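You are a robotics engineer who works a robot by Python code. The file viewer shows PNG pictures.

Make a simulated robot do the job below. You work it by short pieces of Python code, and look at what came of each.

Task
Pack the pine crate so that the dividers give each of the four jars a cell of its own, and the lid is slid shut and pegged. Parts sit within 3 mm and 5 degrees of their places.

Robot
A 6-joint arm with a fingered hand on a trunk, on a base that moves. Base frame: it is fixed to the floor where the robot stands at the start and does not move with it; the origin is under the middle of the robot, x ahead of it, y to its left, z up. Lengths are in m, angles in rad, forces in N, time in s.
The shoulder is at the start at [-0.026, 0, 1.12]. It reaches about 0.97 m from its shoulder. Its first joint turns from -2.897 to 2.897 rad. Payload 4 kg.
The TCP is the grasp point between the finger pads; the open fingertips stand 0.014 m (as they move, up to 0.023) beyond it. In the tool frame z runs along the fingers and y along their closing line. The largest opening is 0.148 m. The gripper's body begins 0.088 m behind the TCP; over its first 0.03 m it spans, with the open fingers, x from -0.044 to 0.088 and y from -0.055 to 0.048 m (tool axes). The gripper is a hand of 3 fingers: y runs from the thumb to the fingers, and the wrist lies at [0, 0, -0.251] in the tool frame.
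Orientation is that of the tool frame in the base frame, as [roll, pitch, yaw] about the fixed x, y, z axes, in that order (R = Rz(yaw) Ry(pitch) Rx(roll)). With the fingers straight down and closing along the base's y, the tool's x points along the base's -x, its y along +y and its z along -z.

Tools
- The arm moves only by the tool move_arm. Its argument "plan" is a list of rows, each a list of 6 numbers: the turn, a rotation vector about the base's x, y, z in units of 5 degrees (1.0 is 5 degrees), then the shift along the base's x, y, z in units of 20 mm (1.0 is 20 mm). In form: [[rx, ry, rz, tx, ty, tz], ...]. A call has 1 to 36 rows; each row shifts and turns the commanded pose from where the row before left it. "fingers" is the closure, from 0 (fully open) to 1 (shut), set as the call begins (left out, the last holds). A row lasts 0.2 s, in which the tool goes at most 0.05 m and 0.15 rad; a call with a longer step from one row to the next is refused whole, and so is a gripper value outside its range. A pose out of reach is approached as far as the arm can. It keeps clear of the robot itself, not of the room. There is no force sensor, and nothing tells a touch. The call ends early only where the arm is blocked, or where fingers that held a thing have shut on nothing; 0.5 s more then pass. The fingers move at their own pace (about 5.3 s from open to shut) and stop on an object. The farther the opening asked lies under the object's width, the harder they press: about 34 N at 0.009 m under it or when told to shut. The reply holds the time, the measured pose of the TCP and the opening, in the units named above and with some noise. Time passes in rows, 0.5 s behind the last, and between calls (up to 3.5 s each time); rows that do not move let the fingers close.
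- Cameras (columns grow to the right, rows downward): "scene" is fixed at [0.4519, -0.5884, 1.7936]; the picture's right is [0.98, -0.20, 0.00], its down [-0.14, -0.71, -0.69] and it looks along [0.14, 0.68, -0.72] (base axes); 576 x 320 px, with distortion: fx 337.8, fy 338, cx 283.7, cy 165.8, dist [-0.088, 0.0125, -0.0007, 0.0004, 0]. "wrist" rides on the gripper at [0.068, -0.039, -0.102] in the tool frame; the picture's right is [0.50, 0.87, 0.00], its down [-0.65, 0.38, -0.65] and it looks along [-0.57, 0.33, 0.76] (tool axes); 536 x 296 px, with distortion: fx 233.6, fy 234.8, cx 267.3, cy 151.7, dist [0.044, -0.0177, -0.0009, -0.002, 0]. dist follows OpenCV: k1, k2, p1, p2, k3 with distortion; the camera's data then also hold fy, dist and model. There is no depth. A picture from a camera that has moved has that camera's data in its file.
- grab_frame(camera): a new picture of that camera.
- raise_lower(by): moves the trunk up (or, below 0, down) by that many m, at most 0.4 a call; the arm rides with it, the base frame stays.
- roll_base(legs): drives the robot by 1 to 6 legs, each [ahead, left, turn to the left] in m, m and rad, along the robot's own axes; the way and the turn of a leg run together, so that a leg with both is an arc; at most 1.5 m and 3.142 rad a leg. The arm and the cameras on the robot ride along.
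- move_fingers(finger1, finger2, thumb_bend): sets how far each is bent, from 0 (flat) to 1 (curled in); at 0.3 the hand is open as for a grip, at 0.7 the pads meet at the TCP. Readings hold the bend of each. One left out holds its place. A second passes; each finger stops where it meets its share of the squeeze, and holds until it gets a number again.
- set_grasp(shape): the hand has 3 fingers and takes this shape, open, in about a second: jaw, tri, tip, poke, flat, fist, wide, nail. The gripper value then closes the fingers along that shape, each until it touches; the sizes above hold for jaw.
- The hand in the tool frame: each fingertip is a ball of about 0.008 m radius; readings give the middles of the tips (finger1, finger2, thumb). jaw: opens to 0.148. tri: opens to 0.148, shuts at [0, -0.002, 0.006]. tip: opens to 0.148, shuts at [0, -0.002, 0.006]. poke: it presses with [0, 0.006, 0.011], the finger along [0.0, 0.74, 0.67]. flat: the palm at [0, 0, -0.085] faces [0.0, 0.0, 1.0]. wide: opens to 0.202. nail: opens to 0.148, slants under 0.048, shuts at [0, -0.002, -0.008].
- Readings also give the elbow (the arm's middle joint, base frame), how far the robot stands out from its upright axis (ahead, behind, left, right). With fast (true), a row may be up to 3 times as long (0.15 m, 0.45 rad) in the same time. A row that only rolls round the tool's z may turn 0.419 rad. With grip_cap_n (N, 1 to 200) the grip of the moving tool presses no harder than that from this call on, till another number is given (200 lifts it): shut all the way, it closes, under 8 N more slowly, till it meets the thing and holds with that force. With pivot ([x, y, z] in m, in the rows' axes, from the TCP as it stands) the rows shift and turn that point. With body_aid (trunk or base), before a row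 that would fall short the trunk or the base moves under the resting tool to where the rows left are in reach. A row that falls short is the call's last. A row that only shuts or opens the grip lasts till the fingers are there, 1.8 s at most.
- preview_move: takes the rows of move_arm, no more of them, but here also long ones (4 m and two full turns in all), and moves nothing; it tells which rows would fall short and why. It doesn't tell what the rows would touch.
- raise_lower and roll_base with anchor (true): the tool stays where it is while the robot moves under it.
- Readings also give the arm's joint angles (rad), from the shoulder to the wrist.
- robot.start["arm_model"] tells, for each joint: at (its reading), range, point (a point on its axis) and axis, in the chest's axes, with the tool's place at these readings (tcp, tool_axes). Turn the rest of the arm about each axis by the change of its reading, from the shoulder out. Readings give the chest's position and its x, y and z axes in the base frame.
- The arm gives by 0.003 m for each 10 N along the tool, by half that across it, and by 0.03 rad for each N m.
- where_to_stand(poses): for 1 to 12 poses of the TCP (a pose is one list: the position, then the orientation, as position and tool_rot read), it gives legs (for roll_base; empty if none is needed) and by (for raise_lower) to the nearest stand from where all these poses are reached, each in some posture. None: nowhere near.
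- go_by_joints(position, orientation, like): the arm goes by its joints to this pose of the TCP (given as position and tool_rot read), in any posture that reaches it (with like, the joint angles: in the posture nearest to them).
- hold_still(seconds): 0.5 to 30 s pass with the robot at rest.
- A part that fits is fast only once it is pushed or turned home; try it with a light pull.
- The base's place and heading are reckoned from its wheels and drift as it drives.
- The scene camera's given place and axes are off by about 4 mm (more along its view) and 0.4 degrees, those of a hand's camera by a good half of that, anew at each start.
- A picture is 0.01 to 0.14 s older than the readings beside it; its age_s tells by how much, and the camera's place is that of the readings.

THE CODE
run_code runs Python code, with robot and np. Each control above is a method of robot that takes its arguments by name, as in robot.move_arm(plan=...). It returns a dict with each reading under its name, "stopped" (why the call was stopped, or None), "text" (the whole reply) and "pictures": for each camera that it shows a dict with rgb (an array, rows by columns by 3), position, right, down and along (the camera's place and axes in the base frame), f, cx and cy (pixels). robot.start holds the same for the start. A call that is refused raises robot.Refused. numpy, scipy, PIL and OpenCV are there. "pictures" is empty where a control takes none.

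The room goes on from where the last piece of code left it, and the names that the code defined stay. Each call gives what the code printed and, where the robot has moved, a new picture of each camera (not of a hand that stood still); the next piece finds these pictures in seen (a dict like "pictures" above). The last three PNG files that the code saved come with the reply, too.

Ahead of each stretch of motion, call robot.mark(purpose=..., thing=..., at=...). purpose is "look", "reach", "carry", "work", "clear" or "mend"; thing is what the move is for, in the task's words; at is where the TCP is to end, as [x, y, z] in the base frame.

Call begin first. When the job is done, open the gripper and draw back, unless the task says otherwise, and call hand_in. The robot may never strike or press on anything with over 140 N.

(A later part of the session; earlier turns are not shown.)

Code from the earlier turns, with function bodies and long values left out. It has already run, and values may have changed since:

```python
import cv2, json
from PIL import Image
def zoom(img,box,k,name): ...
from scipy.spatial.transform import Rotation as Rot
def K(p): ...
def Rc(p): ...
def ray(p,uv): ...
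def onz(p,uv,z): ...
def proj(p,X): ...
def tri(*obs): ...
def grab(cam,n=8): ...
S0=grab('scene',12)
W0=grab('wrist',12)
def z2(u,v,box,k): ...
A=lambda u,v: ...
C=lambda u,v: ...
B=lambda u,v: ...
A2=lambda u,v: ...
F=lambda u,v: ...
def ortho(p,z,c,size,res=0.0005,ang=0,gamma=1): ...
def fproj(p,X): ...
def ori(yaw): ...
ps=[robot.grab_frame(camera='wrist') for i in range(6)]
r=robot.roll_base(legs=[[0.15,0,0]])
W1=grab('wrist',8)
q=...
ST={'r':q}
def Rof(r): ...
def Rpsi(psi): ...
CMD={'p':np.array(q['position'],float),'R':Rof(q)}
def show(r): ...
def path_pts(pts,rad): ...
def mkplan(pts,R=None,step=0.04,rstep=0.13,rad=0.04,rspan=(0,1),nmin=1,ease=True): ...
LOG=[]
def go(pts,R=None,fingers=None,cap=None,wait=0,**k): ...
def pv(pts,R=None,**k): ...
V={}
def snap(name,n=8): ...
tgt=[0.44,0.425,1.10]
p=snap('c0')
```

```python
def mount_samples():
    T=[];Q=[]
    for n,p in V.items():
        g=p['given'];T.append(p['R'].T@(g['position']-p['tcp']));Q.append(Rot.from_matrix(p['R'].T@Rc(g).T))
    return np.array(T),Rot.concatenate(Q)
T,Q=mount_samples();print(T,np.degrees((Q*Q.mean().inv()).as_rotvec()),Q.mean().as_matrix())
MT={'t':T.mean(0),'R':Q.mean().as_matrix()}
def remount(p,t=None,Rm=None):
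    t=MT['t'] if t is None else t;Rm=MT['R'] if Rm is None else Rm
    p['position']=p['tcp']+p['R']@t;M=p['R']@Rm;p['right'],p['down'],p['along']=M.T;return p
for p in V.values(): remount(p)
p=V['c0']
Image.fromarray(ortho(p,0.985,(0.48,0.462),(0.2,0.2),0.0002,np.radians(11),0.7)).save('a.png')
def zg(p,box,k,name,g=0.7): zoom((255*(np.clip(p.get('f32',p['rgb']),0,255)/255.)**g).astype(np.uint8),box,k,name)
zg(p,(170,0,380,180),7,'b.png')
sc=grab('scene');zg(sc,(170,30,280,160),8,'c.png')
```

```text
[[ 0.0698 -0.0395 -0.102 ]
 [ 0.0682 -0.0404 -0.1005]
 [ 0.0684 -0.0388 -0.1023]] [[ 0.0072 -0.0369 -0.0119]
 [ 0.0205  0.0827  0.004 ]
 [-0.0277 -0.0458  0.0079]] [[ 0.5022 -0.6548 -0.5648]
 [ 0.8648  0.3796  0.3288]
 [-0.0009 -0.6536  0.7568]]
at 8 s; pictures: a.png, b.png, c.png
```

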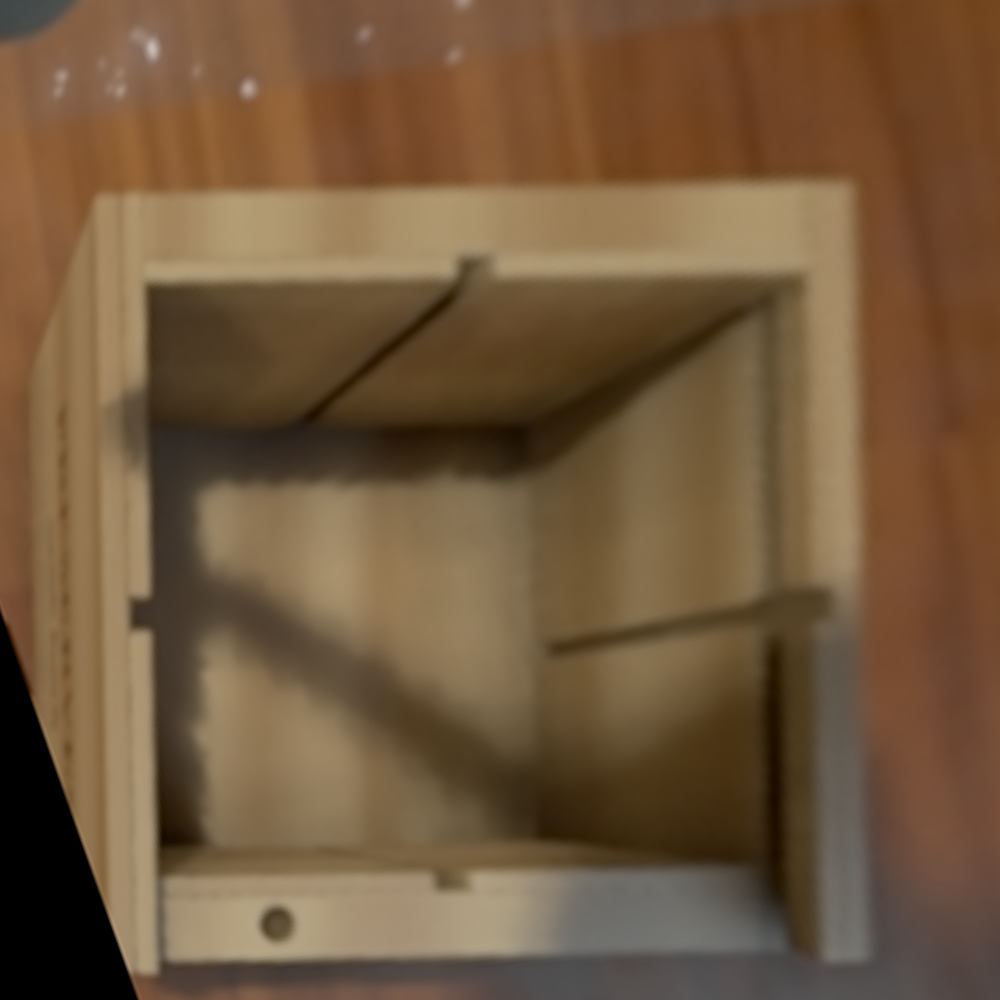

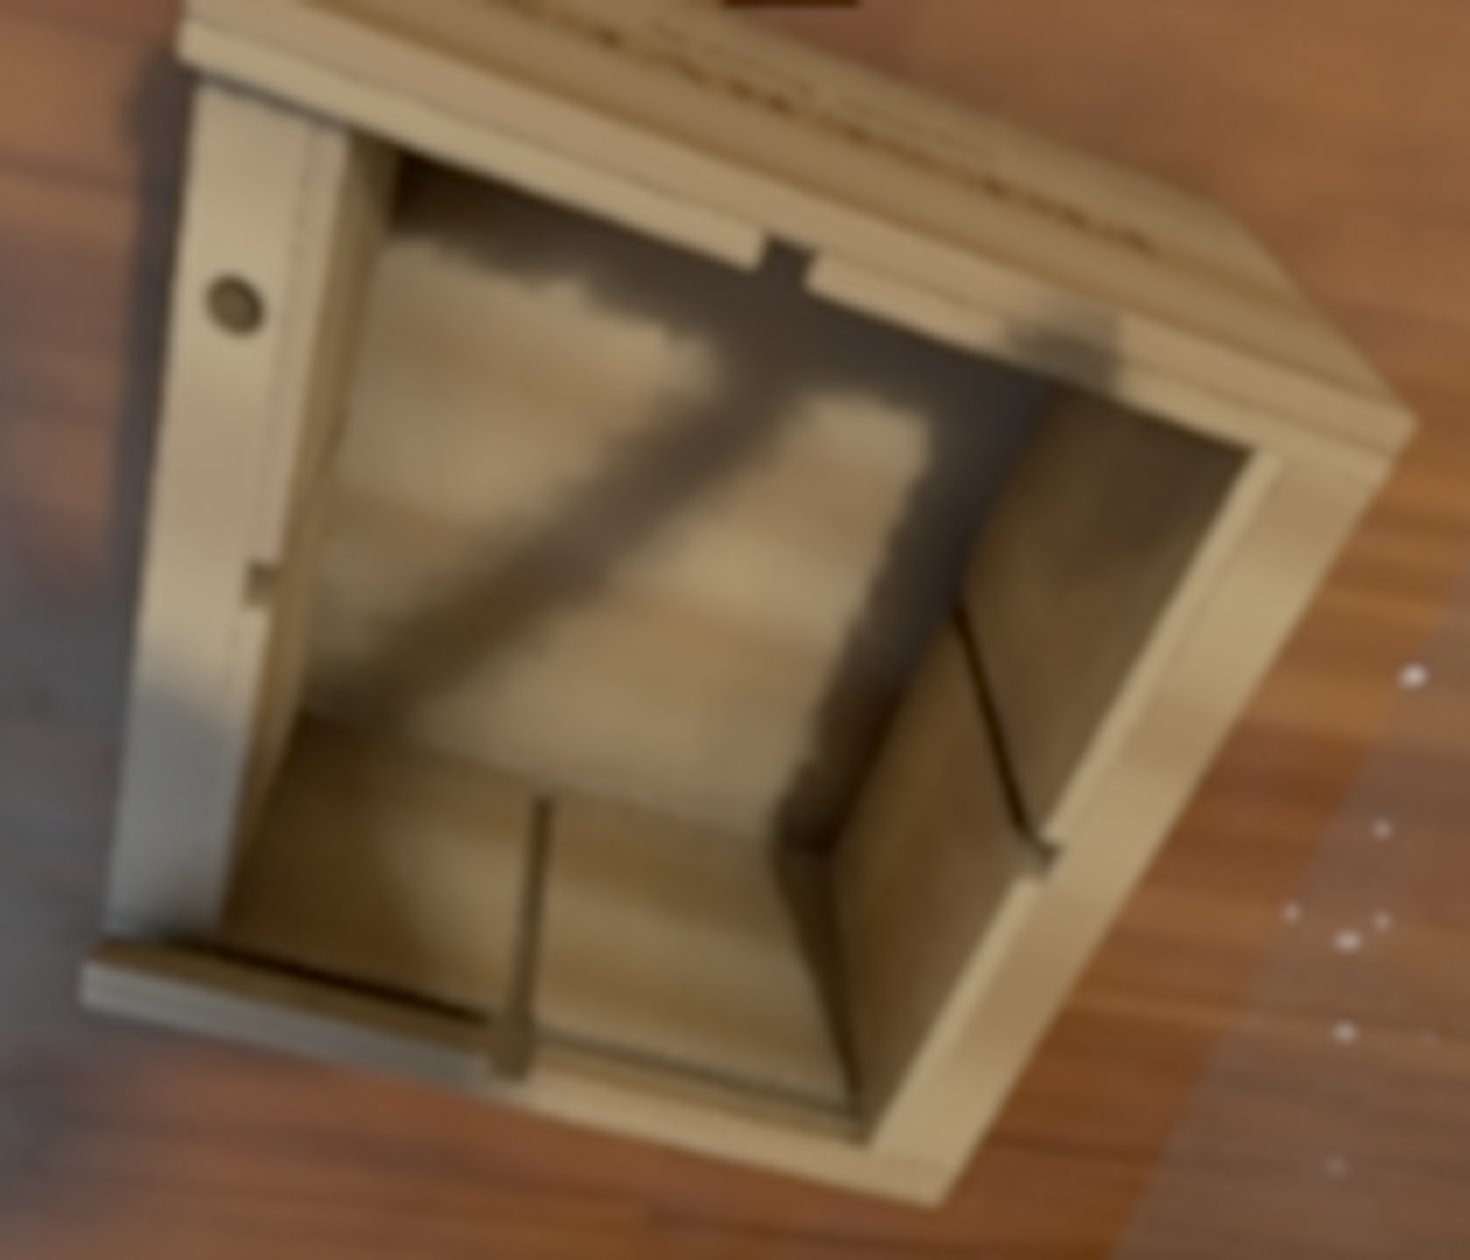

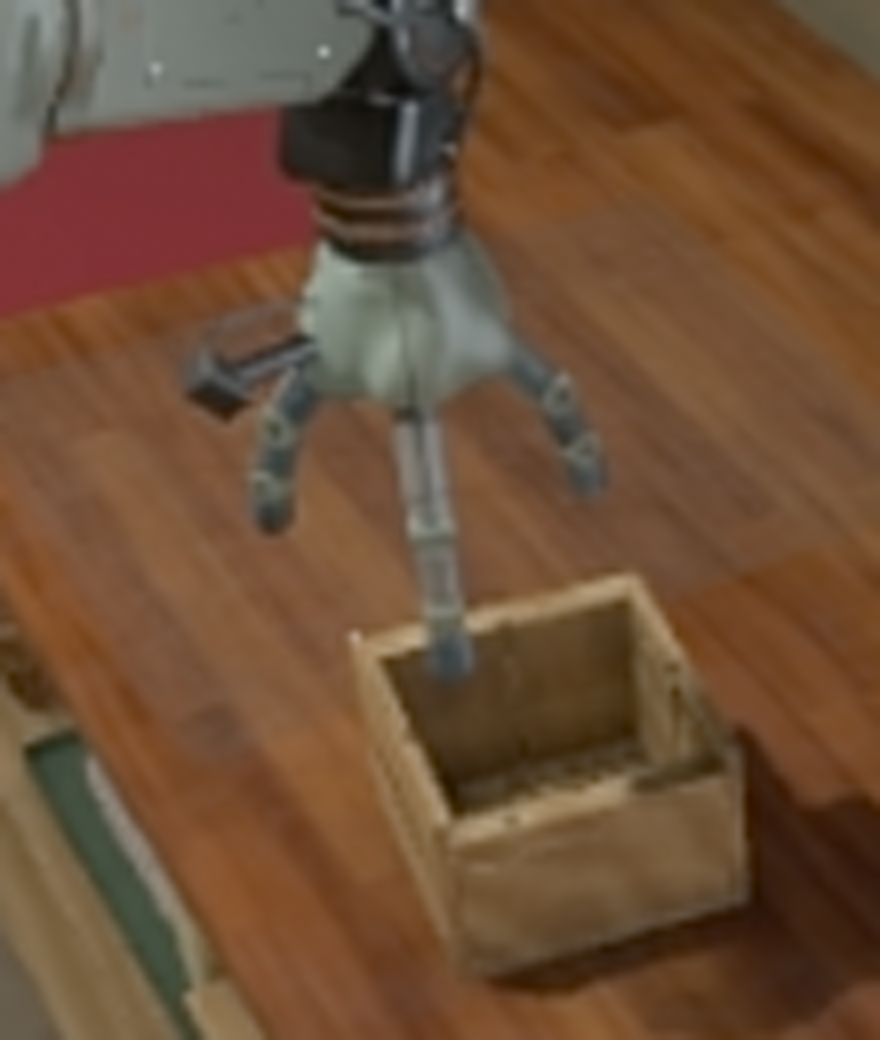

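```python
G=lambda u,v:z2(u,v,(275,95),10)
for n,a,c in [('long far',(548,200),(700,762)),('long near',(842,548),(174,700)),('short far',(770,108),(583,943)),('short near',(1048,412),(135,890))]:
    print(n,*tri((S0,A2(*a)),(W1,G(*c))))
tgt=[0.68,0.125,1.06]
robot.mark(purpose='reach',thing='divider with the slot up',at=[0.77,0.06,0.94])
go([tgt],Rpsi(19.5),fingers=0.45,step=0.045)
p=snap('d0');zg(p,(100,0,436,296),4,'a.png',0.8)
Image.fromarray(ortho(p,0.943,(0.74,0.05),(0.2,0.2),0.0002,np.radians(19.5),0.7)).save('b.png')
```

```text
long far [0.6818 0.1056 0.9341] [1.5, 1.5]
long near [ 0.7222 -0.0326  0.9475] [1.6, 1.6]
short far [0.752  0.1262 0.9342] [1.3, 1.3]
short near [0.7904 0.0019 0.9416] [1.9, 1.9]
t 10.5 stop None pos [0.6802, 0.1252, 1.0582] err mm [ 0.2  0.2 -1.8] psi 19.49 rot err deg [ 0.09  0.25 -0.01] 
  w 0.0808 bend [0.48, 0.48, 0.48] tips [[0.0422, 0.0242, 0.0058], [-0.0421, 0.0247, 0.0062], [0.0006, -0.0499, 0.0055]] q [-0.229, 0.447, 0.0, 1.4, -0.031, 1.164, -0.101]
at 11 s; pictures: scene, wrist, a.png, b.png
```

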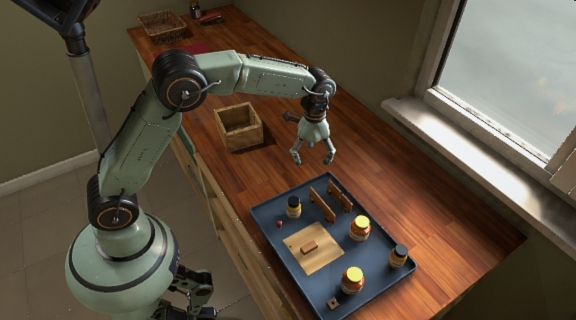

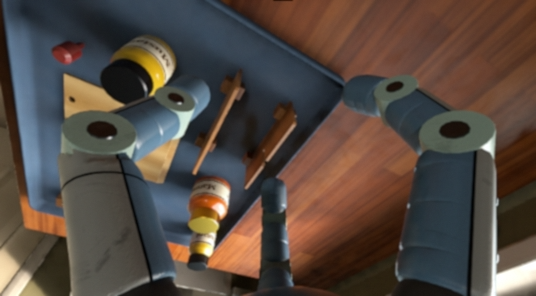

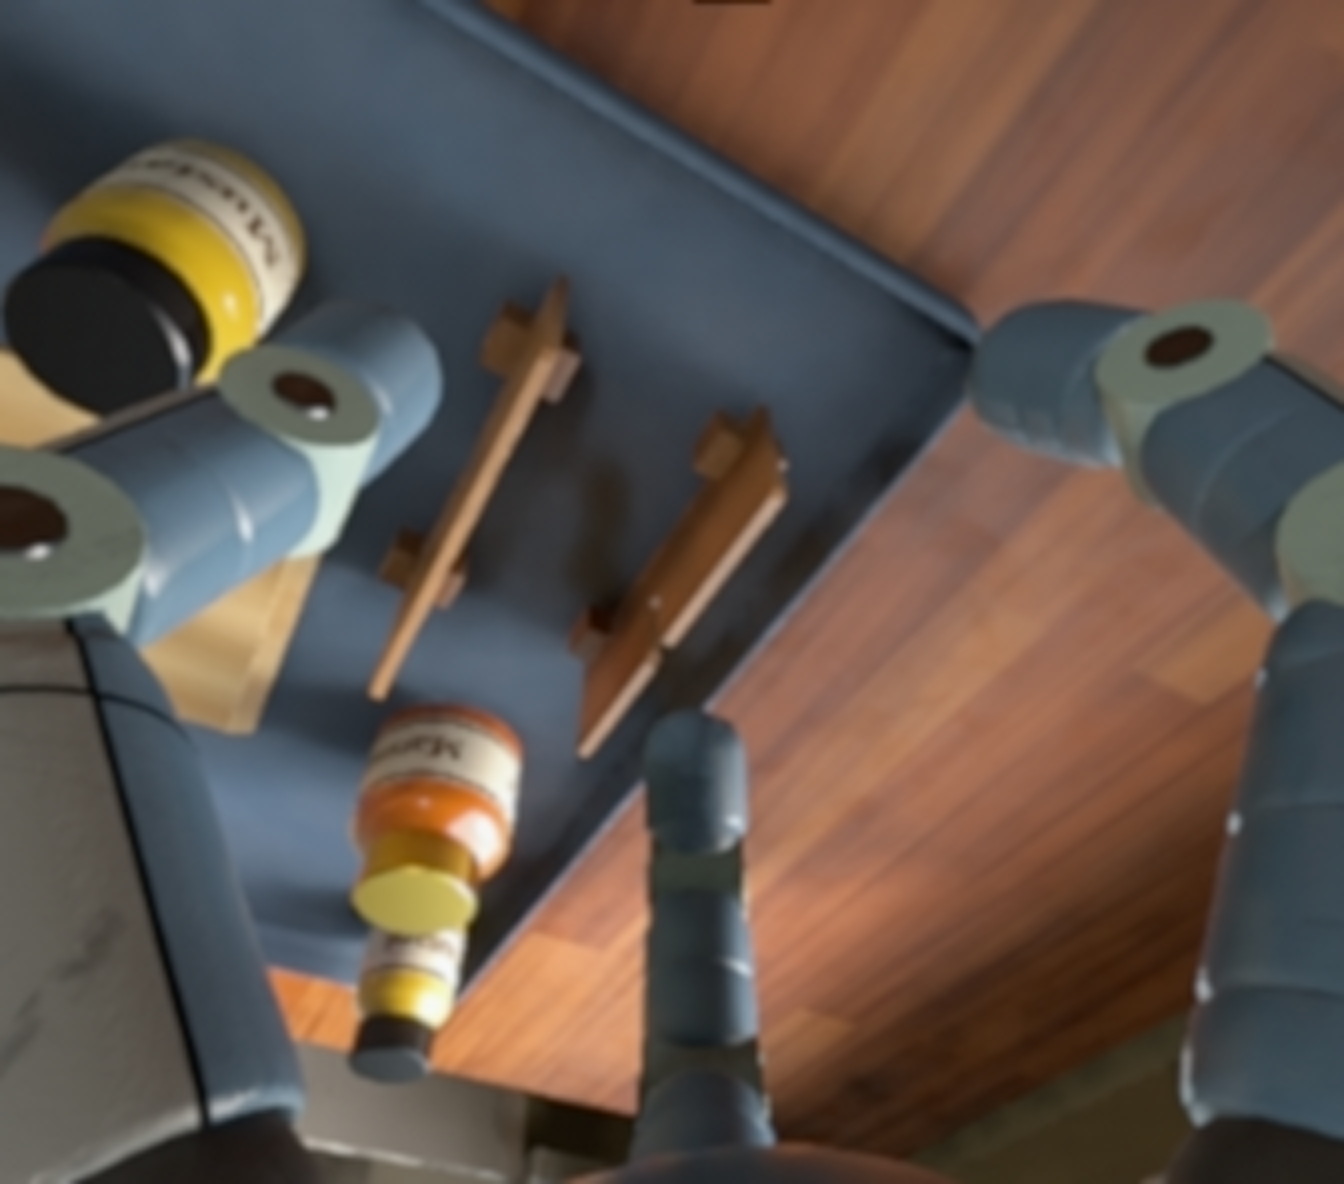

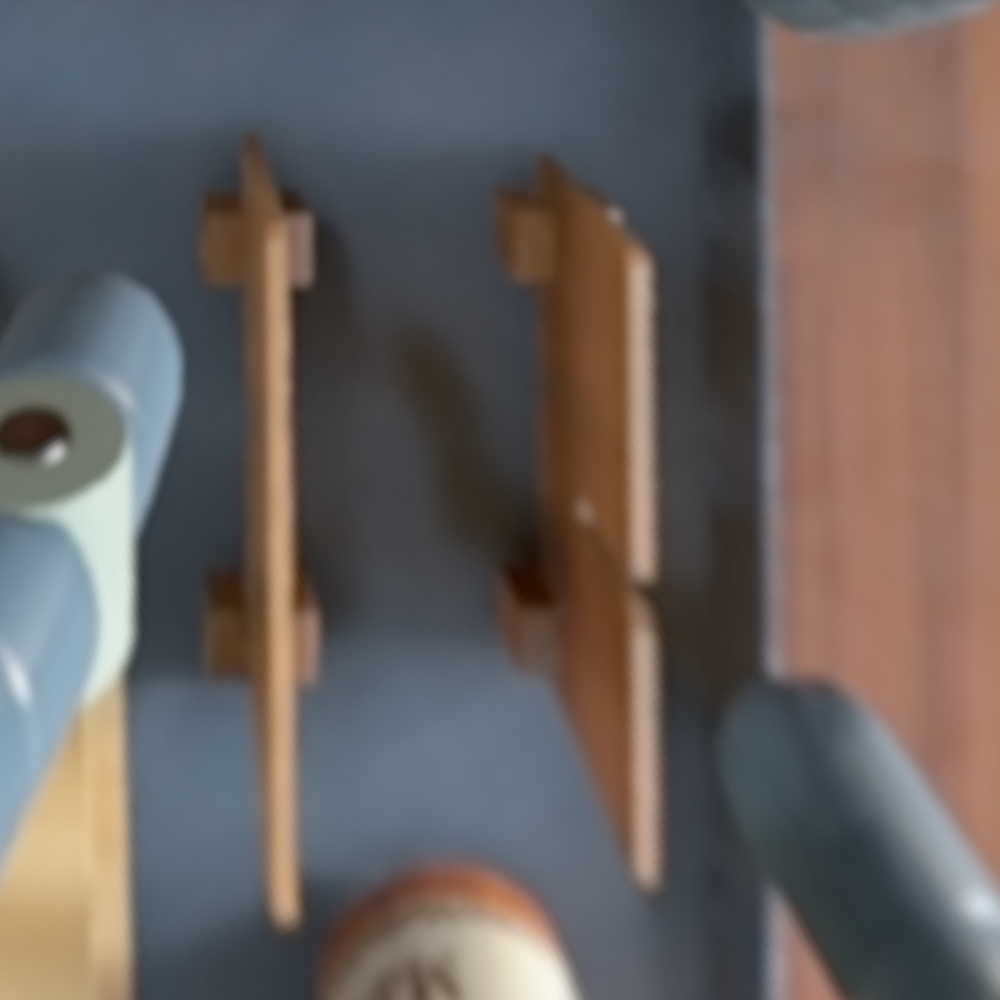

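```python
T,Q=mount_samples();print(T);MT={'t':T.mean(0),'R':Q.mean().as_matrix()}
for p in V.values(): remount(p)
p=V['d0']
zg(p,(180,55,310,200),9,'a.png',0.8)
zg(p,(35,20,185,135),9,'b.png',0.8)
def overlay(p,box,k,name,segs=(),pts=(),g=0.7,col=(0,255,255)):
    x0,y0,x1,y1=box
    im=(255*(np.clip(p.get('f32',p['rgb']),0,255)/255.)**g).astype(np.uint8)
    im=cv2.resize(np.ascontiguousarray(im[y0:y1,x0:x1]),None,fx=k,fy=k,interpolation=cv2.INTER_CUBIC)
    f=lambda X:(fproj(p,X)-[x0,y0]+.5)*k-.5
    for s in segs:
        s=np.array(s,float)
        if len(s)==2: s=np.linspace(s[0],s[1],12)
        uv=f(s)
        if np.abs(uv).max()<5000: cv2.polylines(im,[(uv*16).astype(np.int32)],False,col,1,cv2.LINE_AA,4)
    for X in pts:
        uv=f(np.array(X,float));cv2.drawMarker(im,(int(round(uv[0])),int(round(uv[1]))),(255,0,255),cv2.MARKER_CROSS,10,1)
    if name: Image.fromarray(im).save(name)
    return im
def sphere(p,c,r):
    d=c-p['position'];L=np.linalg.norm(d);d/=L;a=np.cross(d,[0,0,1]);a/=np.linalg.norm(a);b=np.cross(d,a);t=np.linspace(0,2*np.pi,40)[:,None]
    return c+r*L/np.sqrt(L*L-r*r)*(np.cos(t)*a+np.sin(t)*b)
def tipcirc(p): return [sphere(p,p['tcp']+p['R']@t,0.008) for t in p['tips']]
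overlay(p,(130,50,430,230),5,'c.png',tipcirc(p));
```

```text
[[ 0.0698 -0.0395 -0.102 ]
 [ 0.0682 -0.0404 -0.1005]
 [ 0.0684 -0.0388 -0.1023]
 [ 0.0682 -0.0396 -0.1012]]
at 11 s; pictures: a.png, b.png, c.png
```

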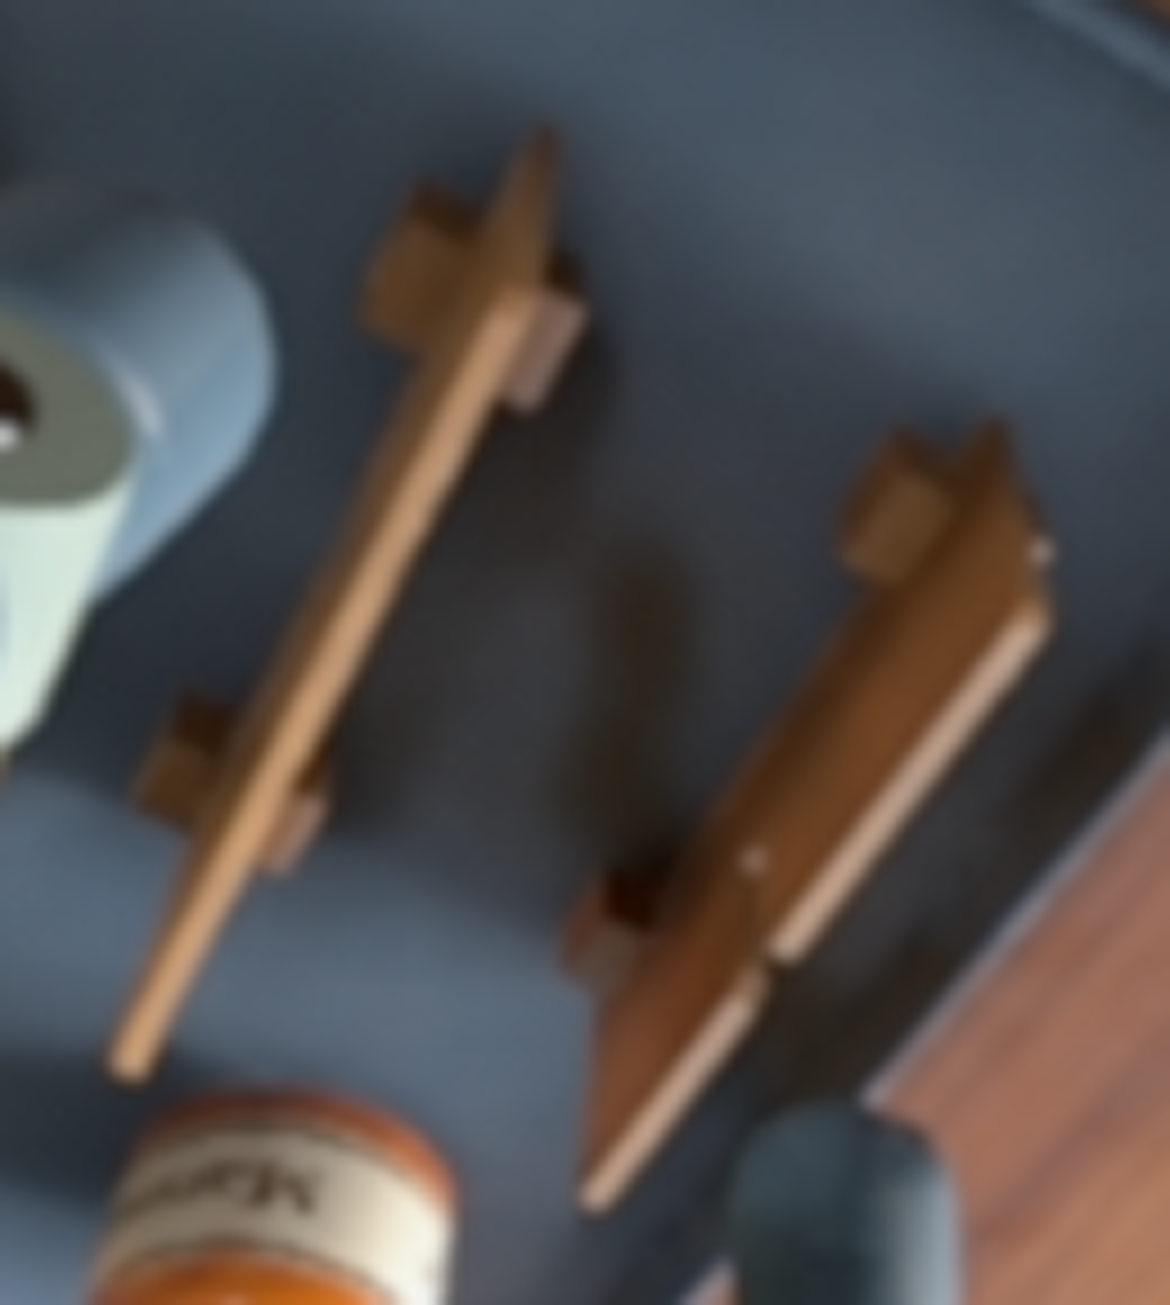

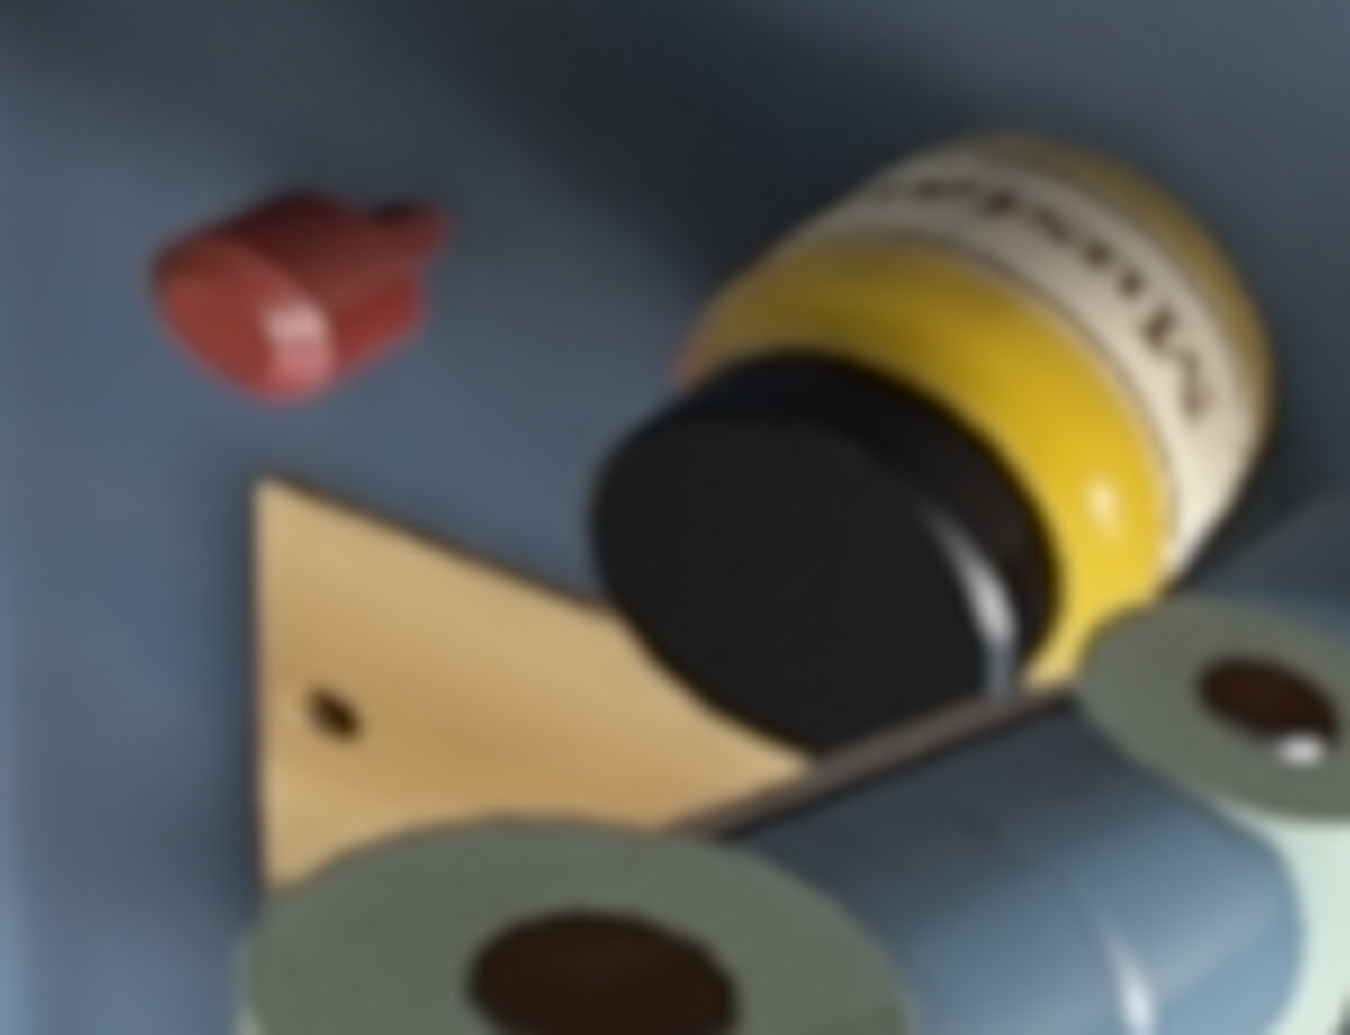

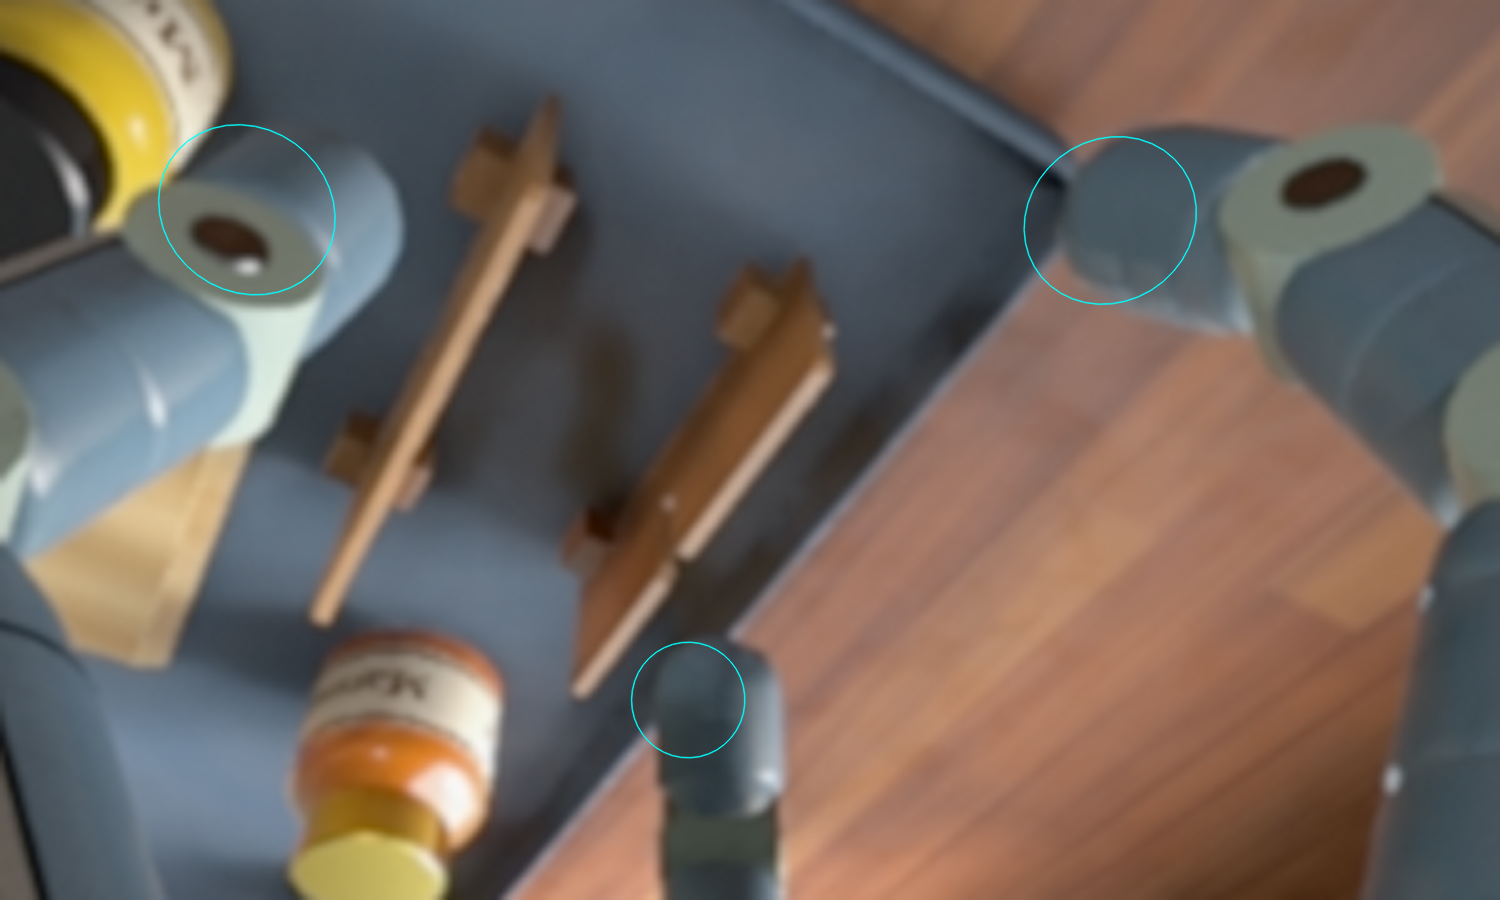

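```python
from scipy.optimize import least_squares
def disc(p,c,rad,thr=None):
    x0,y0=int(c[0]-rad),int(c[1]-rad*0.75);im=p['f32'][y0:int(c[1]+rad*.75)+1,x0:int(c[0]+rad)+1]
    k=8;g=cv2.resize(im[...,1],None,fx=k,fy=k,interpolation=cv2.INTER_CUBIC)
    cx,cy=int((c[0]-x0+.5)*k),int((c[1]-y0+.5)*k);lo=g[cy-8:cy+8,cx-8:cx+8].min();hi=np.median(g);m=(g<(lo+hi)/2).astype(np.uint8)
    n,l=cv2.connectedComponents(m);m=(l==l[cy,cx]).astype(np.uint8);cn=cv2.convexHull(max(cv2.findContours(m,0,1)[0],key=len));e=cv2.fitEllipse(cn)
    return np.array(z2(*e[0],(x0,y0),k)),np.array(e[1])/k
SYM=[]
for n,cs in(('w0',[((107,68),(448,68),16),((99,130),(467,129),24)]),('w1',[((107,68),(448,68),16),((99,130),(467,129),24)]),('d0',[((175,97),(394,87),13),((100,129),(455,129),22)])):
    for a,b,rd in cs:
        A_,ea=disc(V[n],a,rd);B_,eb=disc(V[n],b,rd);print(n,A_,ea,B_,eb);SYM.append((A_,B_))
zg(V['d0'],(245,165,305,296),9,'a.png',0.7);zg(V['c0'],(245,195,305,296),9,'b.png',0.7)
overlay(V['c0'],(50,20,500,240),3.5,'c.png',tipcirc(V['c0']));
```

```text
w0 [107.1072  67.3256] [10.3427 22.1369] [447.4739  67.6235] [10.4924 22.5668]
w0 [ 99.2668 129.9449] [18.324  31.6296] [466.8492 129.1903] [18.5802 33.1626]
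w1 [107.1171  67.3305] [10.2266 22.0378] [447.585   67.5925] [10.4165 22.5901]
w1 [ 99.3225 129.929 ] [18.1423 31.6846] [466.9691 129.1759] [18.4951 33.1298]
d0 [175.4721  97.5659] [ 8.5542 16.8072] [394.1811  86.28  ] [ 9.1382 17.9336]
d0 [101.5263 129.4956] [17.1246 30.4279] [454.2435 129.3726] [17.2568 30.7375]
at 11 s; pictures: a.png, b.png, c.png
```

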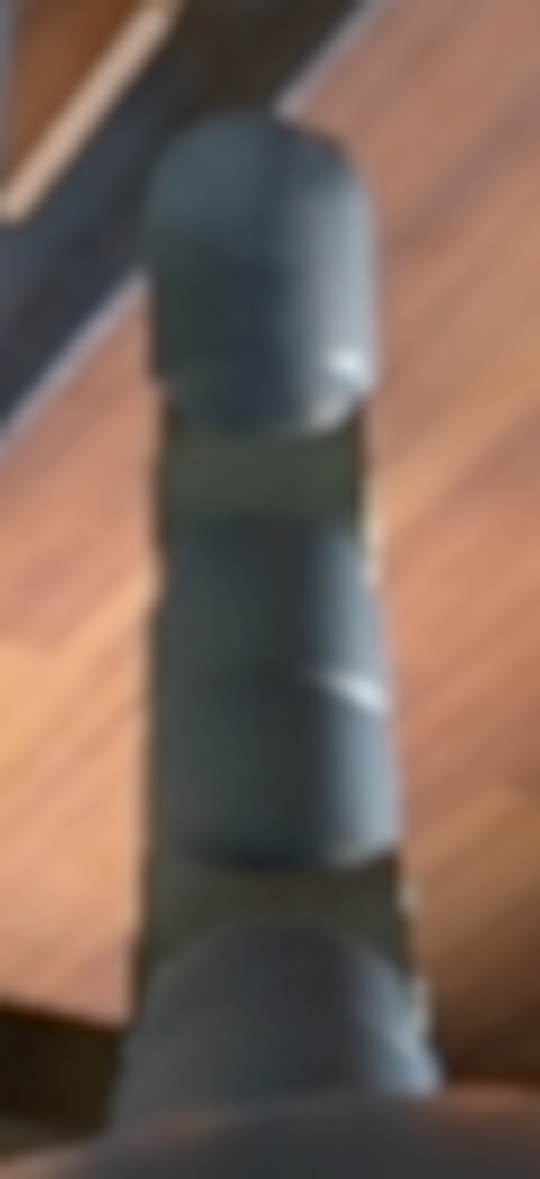

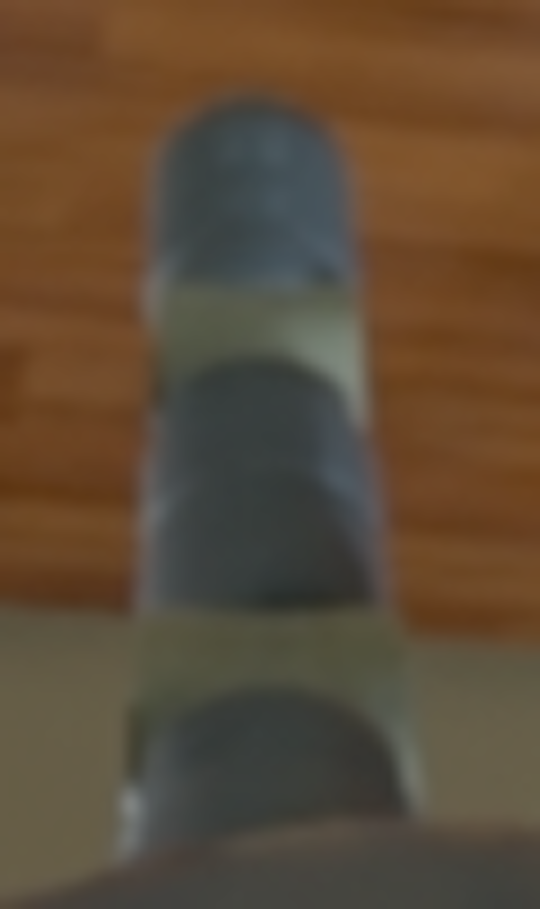

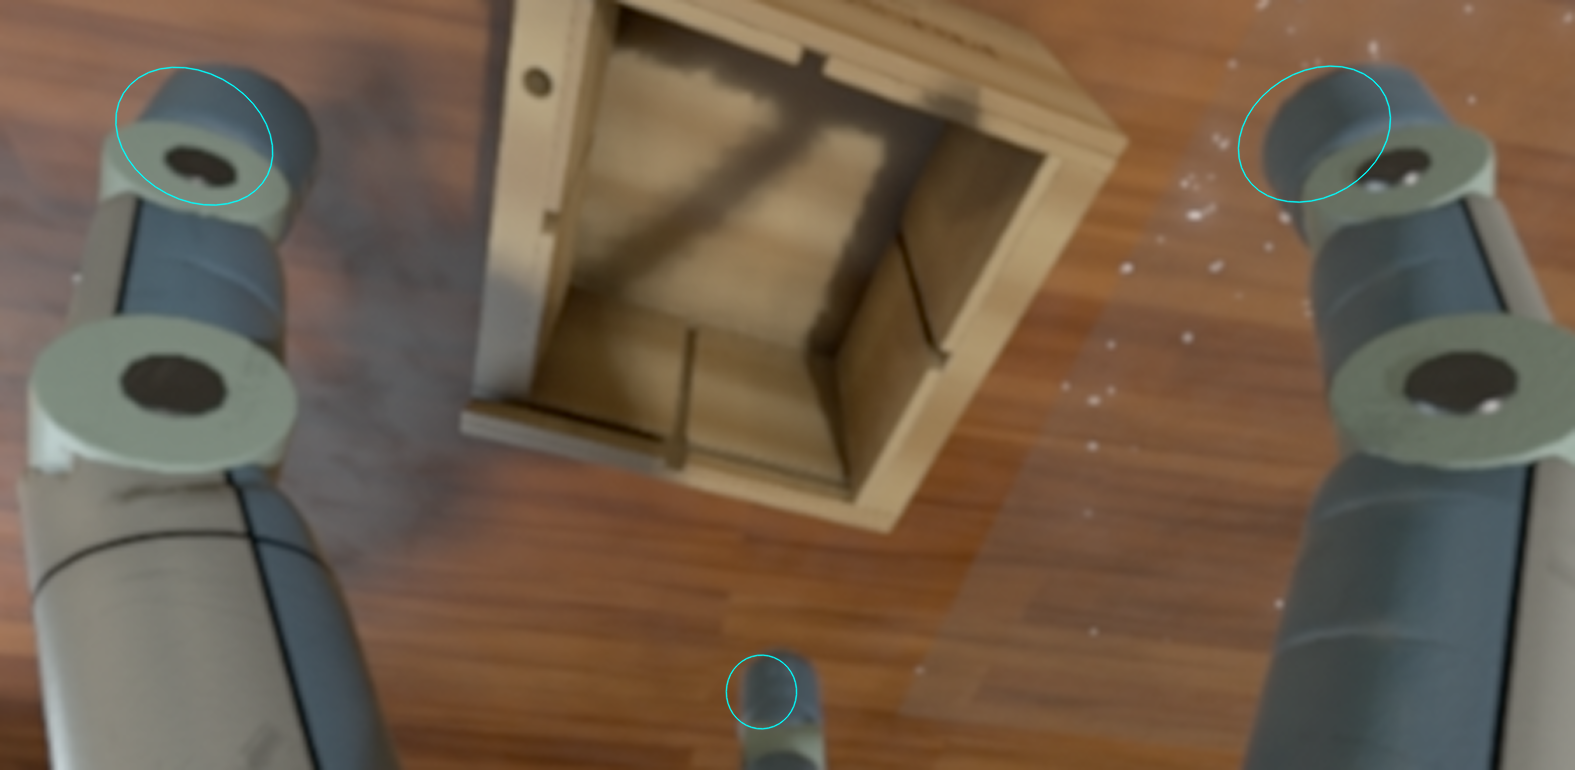

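```python
V['s0']=None;del V['s0']
OBS={}
def add(view,box,k,**pts):
    for n,uv in pts.items(): OBS.setdefault(n,{})[view]=np.array(z2(*uv,box,k))
add('w1',(275,95),10,lc1=(503,15),lh=(349,26),Lf=(700,762),Ln=(174,700),Sf=(583,943),Sn=(135,890),Sm=(335,915),s1=(722,542),peg=(692,182),lc4=(333,493))
add('w1',(190,70),8,jB=(577,883),s2=(148,903),jA=(200,510),bh=(170,129),lc2=(582,137),lc3=(523,545))
add('d0',(180,55),9,Lf=(517,292),Ln=(127,1078),Sf=(1038,610),Sn=(590,1210),Sm=(772,970))
add('d0',(35,20),9,lc1=(255,478),lh=(333,716),peg=(240,315))
add('d0',(100,0),4,jB=(414,901),s2=(391,1062),lc4=(252,733))
add('w0',(150,100),5,lc1=(685,218),lc2=(414,186),lc3=(400,374),lc4=(637,399),lh=(620,224),bh=(191,190),jA=(208,387),jB=(429,560),s1=(781,444),s2=(196,570),peg=(762,295),Lf=(793,519),Ln=(563,493))
add('S',(240,160),6,lc1=(257,484),lc2=(408,694),lc3=(630,556),lc4=(469,368),lh=(301,520),bh=(558,858),jA=(689,685),jB=(733,369),s1=(324,243),s2=(969,536),peg=(236,375))
add('S',(265,170),12,Lf=(548,200),Ln=(842,548),Sf=(770,108),Sn=(1048,412))
add('c0',(170,0),7,cFL=(1418,420),cFR=(940,1207),cNR=(80,1000),ch=(236,305))
add('S',(205,95),15,cFL=(135,220),cFR=(668,95),cNR=(858,425),ch=(435,563))
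F2=[(np.array([272.55,215.]),),(np.array([274.8,266.]),),(np.array([273.7,192.]),),(np.array([274.5,256.]),)]
n2=np.array([0.5,np.sqrt(3)/2,0])
def bundle(verbose=True,views=None):
    T,Q=mount_samples();t0=T.mean(0);R0=Q.mean()
    names=[n for n in OBS if len(OBS[n])>1];vs=sorted({v for n in names for v in OBS[n]}-{'S'})
    cam0=lambda v:S0 if v=='S' else V[v]
    X0=np.array([tri(*[(cam0(v),uv) for v,uv in OBS[n].items()])[0] for n in names])
    def cams(x):
        t=t0+x[:3]*1e-3;Rm=(Rot.from_rotvec(x[3:6]*1e-3)*R0).as_matrix();C={}
        s=dict(S0);s['position']=S0['position']+x[6:9]*1e-3;s['right'],s['down'],s['along']=(Rot.from_rotvec(x[9:12]*1e-3).as_matrix()@Rc(S0).T).T;C['S']=s
        for i,v in enumerate(vs):
            e=x[12+6*i:18+6*i]*1e-3;p=dict(V[v]);p['tcp']=p['tcp']+e[:3];p['R']=Rot.from_rotvec(e[3:]).as_matrix()@p['R'];C[v]=remount(p,t,Rm)
        p=dict(V['w0']);p['tcp']=np.zeros(3);p['R']=np.eye(3);C['T']=remount(p,t,Rm)
        return C,t,Rm
    m=12+6*len(vs)
    def f(x):
        C,t,Rm=cams(x);X=X0+x[m:].reshape(-1,3)*1e-3
        r=[x[:3]/2.5,x[3:6]/4,x[6:9]/5,x[9:12]/7]
        for i,v in enumerate(vs): r.append(x[12+6*i:18+6*i]/(np.array([3,3,.4,.8,.8,4]) if v=='w0' else np.array([.4,.4,.4,.8,.8,.8])))
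        for n,Xi in zip(names,X):
            for v,uv in OBS[n].items(): r.append((fproj(C[v],Xi)-uv)/0.3)
        for (uv,) in F2:
            o,d=ray(C['T'],uv);r.append([(o+d*0.165)@n2/0.0003])
        for a,b in SYM[:2]:
            _,d1=ray(C['T'],a);_,d2=ray(C['T'],b);c=np.cross(d1,d2);r.append([c@n2/np.linalg.norm(c)/0.002])
        return np.concatenate(r)
    s=least_squares(f,np.zeros(m+3*len(names)),loss='soft_l1',f_scale=2,diff_step=None,x_scale=1.)
    C,t,Rm=cams(s.x);X=X0+s.x[m:].reshape(-1,3)*1e-3;sd=np.sqrt(np.diag(np.linalg.inv(s.jac.T@s.jac)))
    print('mount',s.x[:6].round(2),'sd',sd[:6].round(2),'scene',s.x[6:12].round(1),'cost',s.cost)
    if verbose:
        for i,v in enumerate(vs): print(v,s.x[12+6*i:18+6*i].round(2))
        for n,Xi in zip(names,X): print(n,Xi,{v:round(float(np.linalg.norm(fproj(C[v],Xi)-uv)),2) for v,uv in OBS[n].items()})
    MT['t']=t;MT['R']=Rm
    for p in V.values(): remount(p)
    return dict(zip(names,X)),C
PT,CB=bundle()
for a,b in(('Sf','Sn'),('Sf','Sm'),('Lf','Ln'),('lc1','lc2'),('lc1','lc4'),('cFL','cFR'),('cFR','cNR')):
    d=PT[a]-PT[b];print(a,b,np.linalg.norm(d),np.degrees(np.arctan2(d[1],d[0])))
```

```text
mount [-2.29 -4.52 -0.85 -3.94  1.2   1.  ] sd [1.37 1.01 2.4  2.03 1.89 1.39] scene [ 5.1  1.  -3.5 -4.3  1.3  6.1] cost 377.0622515196874
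c0 [-0.02 -0.02 -0.03  0.    0.02 -0.05]
d0 [ 0.05 -0.03 -0.13  0.27  0.02 -0.33]
w0 [ 1.96  0.31  0.07 -0.06 -0.18  3.99]
w1 [-0.1   0.04  0.1   0.13 -0.04  0.18]
lc1 [ 0.5536 -0.0642  0.9055] {'w1': 0.33, 'd0': 0.05, 'w0': 0.27, 'S': 0.48}
lh [ 0.5724 -0.0904  0.9057] {'w1': 0.1, 'd0': 0.16, 'w0': 0.07, 'S': 0.32}
Lf [0.6744 0.0871 0.951 ] {'w1': 0.09, 'd0': 0.28, 'w0': 0.66, 'S': 0.29}
Ln [ 0.7214 -0.0387  0.9517] {'w1': 0.2, 'd0': 0.12, 'w0': 0.05, 'S': 0.48}
Sf [0.7418 0.1061 0.952 ] {'w1': 0.11, 'd0': 0.08, 'S': 0.4}
Sn [ 0.7846 -0.0088  0.9519] {'w1': 0.27, 'd0': 0.08, 'S': 0.19}
Sm [0.7665 0.0431 0.9502] {'w1': 0.17, 'd0': 0.08}
s1 [0.6061 0.0233 0.9748] {'w1': 0.19, 'w0': 0.04, 'S': 0.25}
peg [ 0.5536 -0.0193  0.9358] {'w1': 0.54, 'd0': 0.29, 'w0': 0.57, 'S': 0.4}
lc4 [ 0.6675 -0.0359  0.9328] {'w1': 2.87, 'd0': 44.6, 'w0': 4.94, 'S': 0.59}
jB [ 0.7841 -0.0884  0.974 ] {'w1': 0.19, 'd0': 0.22, 'w0': 0.22, 'S': 0.07}
s2 [ 0.8605 -0.1969  0.9721] {'w1': 0.23, 'd0': 0.13, 'w0': 0.06, 'S': 0.2}
jA [ 0.7103 -0.2398  0.9738] {'w1': 0.04, 'w0': 0.06, 'S': 0.08}
bh [ 0.6453 -0.2826  0.9208] {'w1': 0.06, 'w0': 0.1, 'S': 0.17}
lc2 [ 0.6015 -0.1899  0.9067] {'w1': 0.02, 'w0': 0.06, 'S': 0.06}
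lc3 [ 0.7244 -0.1418  0.9079] {'w1': 0.19, 'w0': 0.16, 'S': 0.07}
cFL [0.3905 0.4961 0.9982] {'c0': 0.03, 'S': 0.17}
cFR [0.5332 0.5291 0.994 ] {'c0': 0.01, 'S': 0.02}
cNR [0.5626 0.3815 0.9952] {'c0': 0.01, 'S': 0.03}
ch [0.456  0.3662 0.9816] {'c0': 0.04, 'S': 0.18}
Sf Sn 0.1226281329170364 110.45027870470777
Sf Sm 0.06763128171156858 111.49235034790446
Lf Ln 0.13434080679002547 110.5084040056324
lc1 lc2 0.13453560188422226 110.89199343744848
lc1 lc4 0.12047841928298196 -166.07634597007683
cFL cFR 0.14655226414109204 -166.96595109368158
cFR cNR 0.15056591606187988 101.2613608565026
at 11 s; pictures: none, as the robot has not moved
```

```python
OBS['lc3']['d0']=OBS['lc4'].pop('d0')
PT,CB=bundle()
def az(a): a=np.radians(a);return np.array([np.cos(a),np.sin(a),0])
Z=np.array([0,0,1.])
mid=(PT['Sf']+PT['Sn'])/2;psi=20.5
g=mid+az(psi)*0.0035
robot.mark(purpose='reach',thing='divider with the slot up',at=[g[0],g[1],0.944])
tgt=[g[0],g[1],0.985]
pv([tgt,[g[0],g[1],0.944]],Rpsi(psi))
go([tgt],Rpsi(psi),fingers=0.72,step=0.025)
p=remount(snap('d1'))
overlay(p,(130,0,430,230),5,'a.png',tipcirc(p),[PT[k] for k in('Sf','Sn','Sm','Lf','Ln','jB')]);
```

```text
mount [-2.58 -4.33 -0.94 -3.17  1.87  0.85] sd [1.36 1.   2.41 2.   1.9  1.38] scene [ 4.8  0.2 -3.9 -3.8  0.5  6.1] cost 27.715378052231042
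c0 [-0.01 -0.01 -0.02  0.01  0.02 -0.05]
d0 [ 0.11 -0.04 -0.07  0.15  0.04 -0.21]
w0 [ 1.7   0.29  0.03 -0.14 -0.11  4.02]
w1 [-0.16  0.04  0.08  0.19  0.    0.17]
lc1 [ 0.5536 -0.0645  0.9054] {'w1': 0.37, 'd0': 0.11, 'w0': 0.46, 'S': 0.52}
lh [ 0.5725 -0.0907  0.9056] {'w1': 0.18, 'd0': 0.27, 'w0': 0.25, 'S': 0.25}
Lf [0.6745 0.0869 0.9508] {'w1': 0.08, 'd0': 0.19, 'w0': 0.45, 'S': 0.34}
Ln [ 0.7215 -0.0389  0.9515] {'w1': 0.16, 'd0': 0.23, 'w0': 0.22, 'S': 0.4}
Sf [0.7419 0.1059 0.9519] {'w1': 0.25, 'd0': 0.05, 'S': 0.45}
Sn [ 0.7848 -0.009   0.9518] {'w1': 0.39, 'd0': 0.11, 'S': 0.2}
Sm [0.7667 0.043  0.95  ] {'w1': 0.03, 'd0': 0.02}
s1 [0.6066 0.024  0.9735] {'w1': 0.17, 'w0': 0.04, 'S': 0.25}
peg [ 0.5536 -0.0197  0.9357] {'w1': 0.43, 'd0': 0.21, 'w0': 0.37, 'S': 0.32}
lc4 [ 0.677  -0.0166  0.9051] {'w1': 0.11, 'w0': 0.38, 'S': 0.59}
jB [ 0.7842 -0.0885  0.9738] {'w1': 0.14, 'd0': 0.11, 'w0': 0.05, 'S': 0.14}
s2 [ 0.8607 -0.197   0.9718] {'w1': 0.25, 'd0': 0.2, 'w0': 0.19, 'S': 0.18}
jA [ 0.7108 -0.2398  0.9729] {'w1': 0.05, 'w0': 0.05, 'S': 0.06}
bh [ 0.6457 -0.2826  0.9198] {'w1': 0.05, 'w0': 0.08, 'S': 0.13}
lc2 [ 0.6019 -0.1897  0.9055] {'w1': 0.0, 'w0': 0.09, 'S': 0.1}
lc3 [ 0.7261 -0.1405  0.9042] {'w1': 0.34, 'w0': 0.38, 'S': 0.19, 'd0': 0.31}
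cFL [0.3906 0.4963 0.998 ] {'c0': 0.03, 'S': 0.17}
cFR [0.5334 0.5292 0.9938] {'c0': 0.0, 'S': 0.01}
cNR [0.5628 0.3815 0.995 ] {'c0': 0.01, 'S': 0.02}
ch [0.4562 0.3662 0.9815] {'c0': 0.04, 'S': 0.18}
every row is in reach
fingertips at the last pose, as now bent (base frame): [[0.774, 0.097, 0.937], [0.803, 0.018, 0.937], [0.72, 0.032, 0.937]]
t 12.6 stop None pos [0.7655, 0.0501, 0.9826] err mm [-1.1  0.4 -2.4] psi 20.52 rot err deg [0.12 0.01 0.02] 
  w 0.0416 bend [0.59, 0.59, 0.58] tips [[0.0245, 0.0136, 0.0065], [-0.0258, 0.0142, 0.0054], [-0.0002, -0.0292, 0.0058]] q [-0.075, 0.726, 0.0, 1.114, -0.009, 1.166, -0.281]
at 13 s; pictures: scene, wrist, a.png
```

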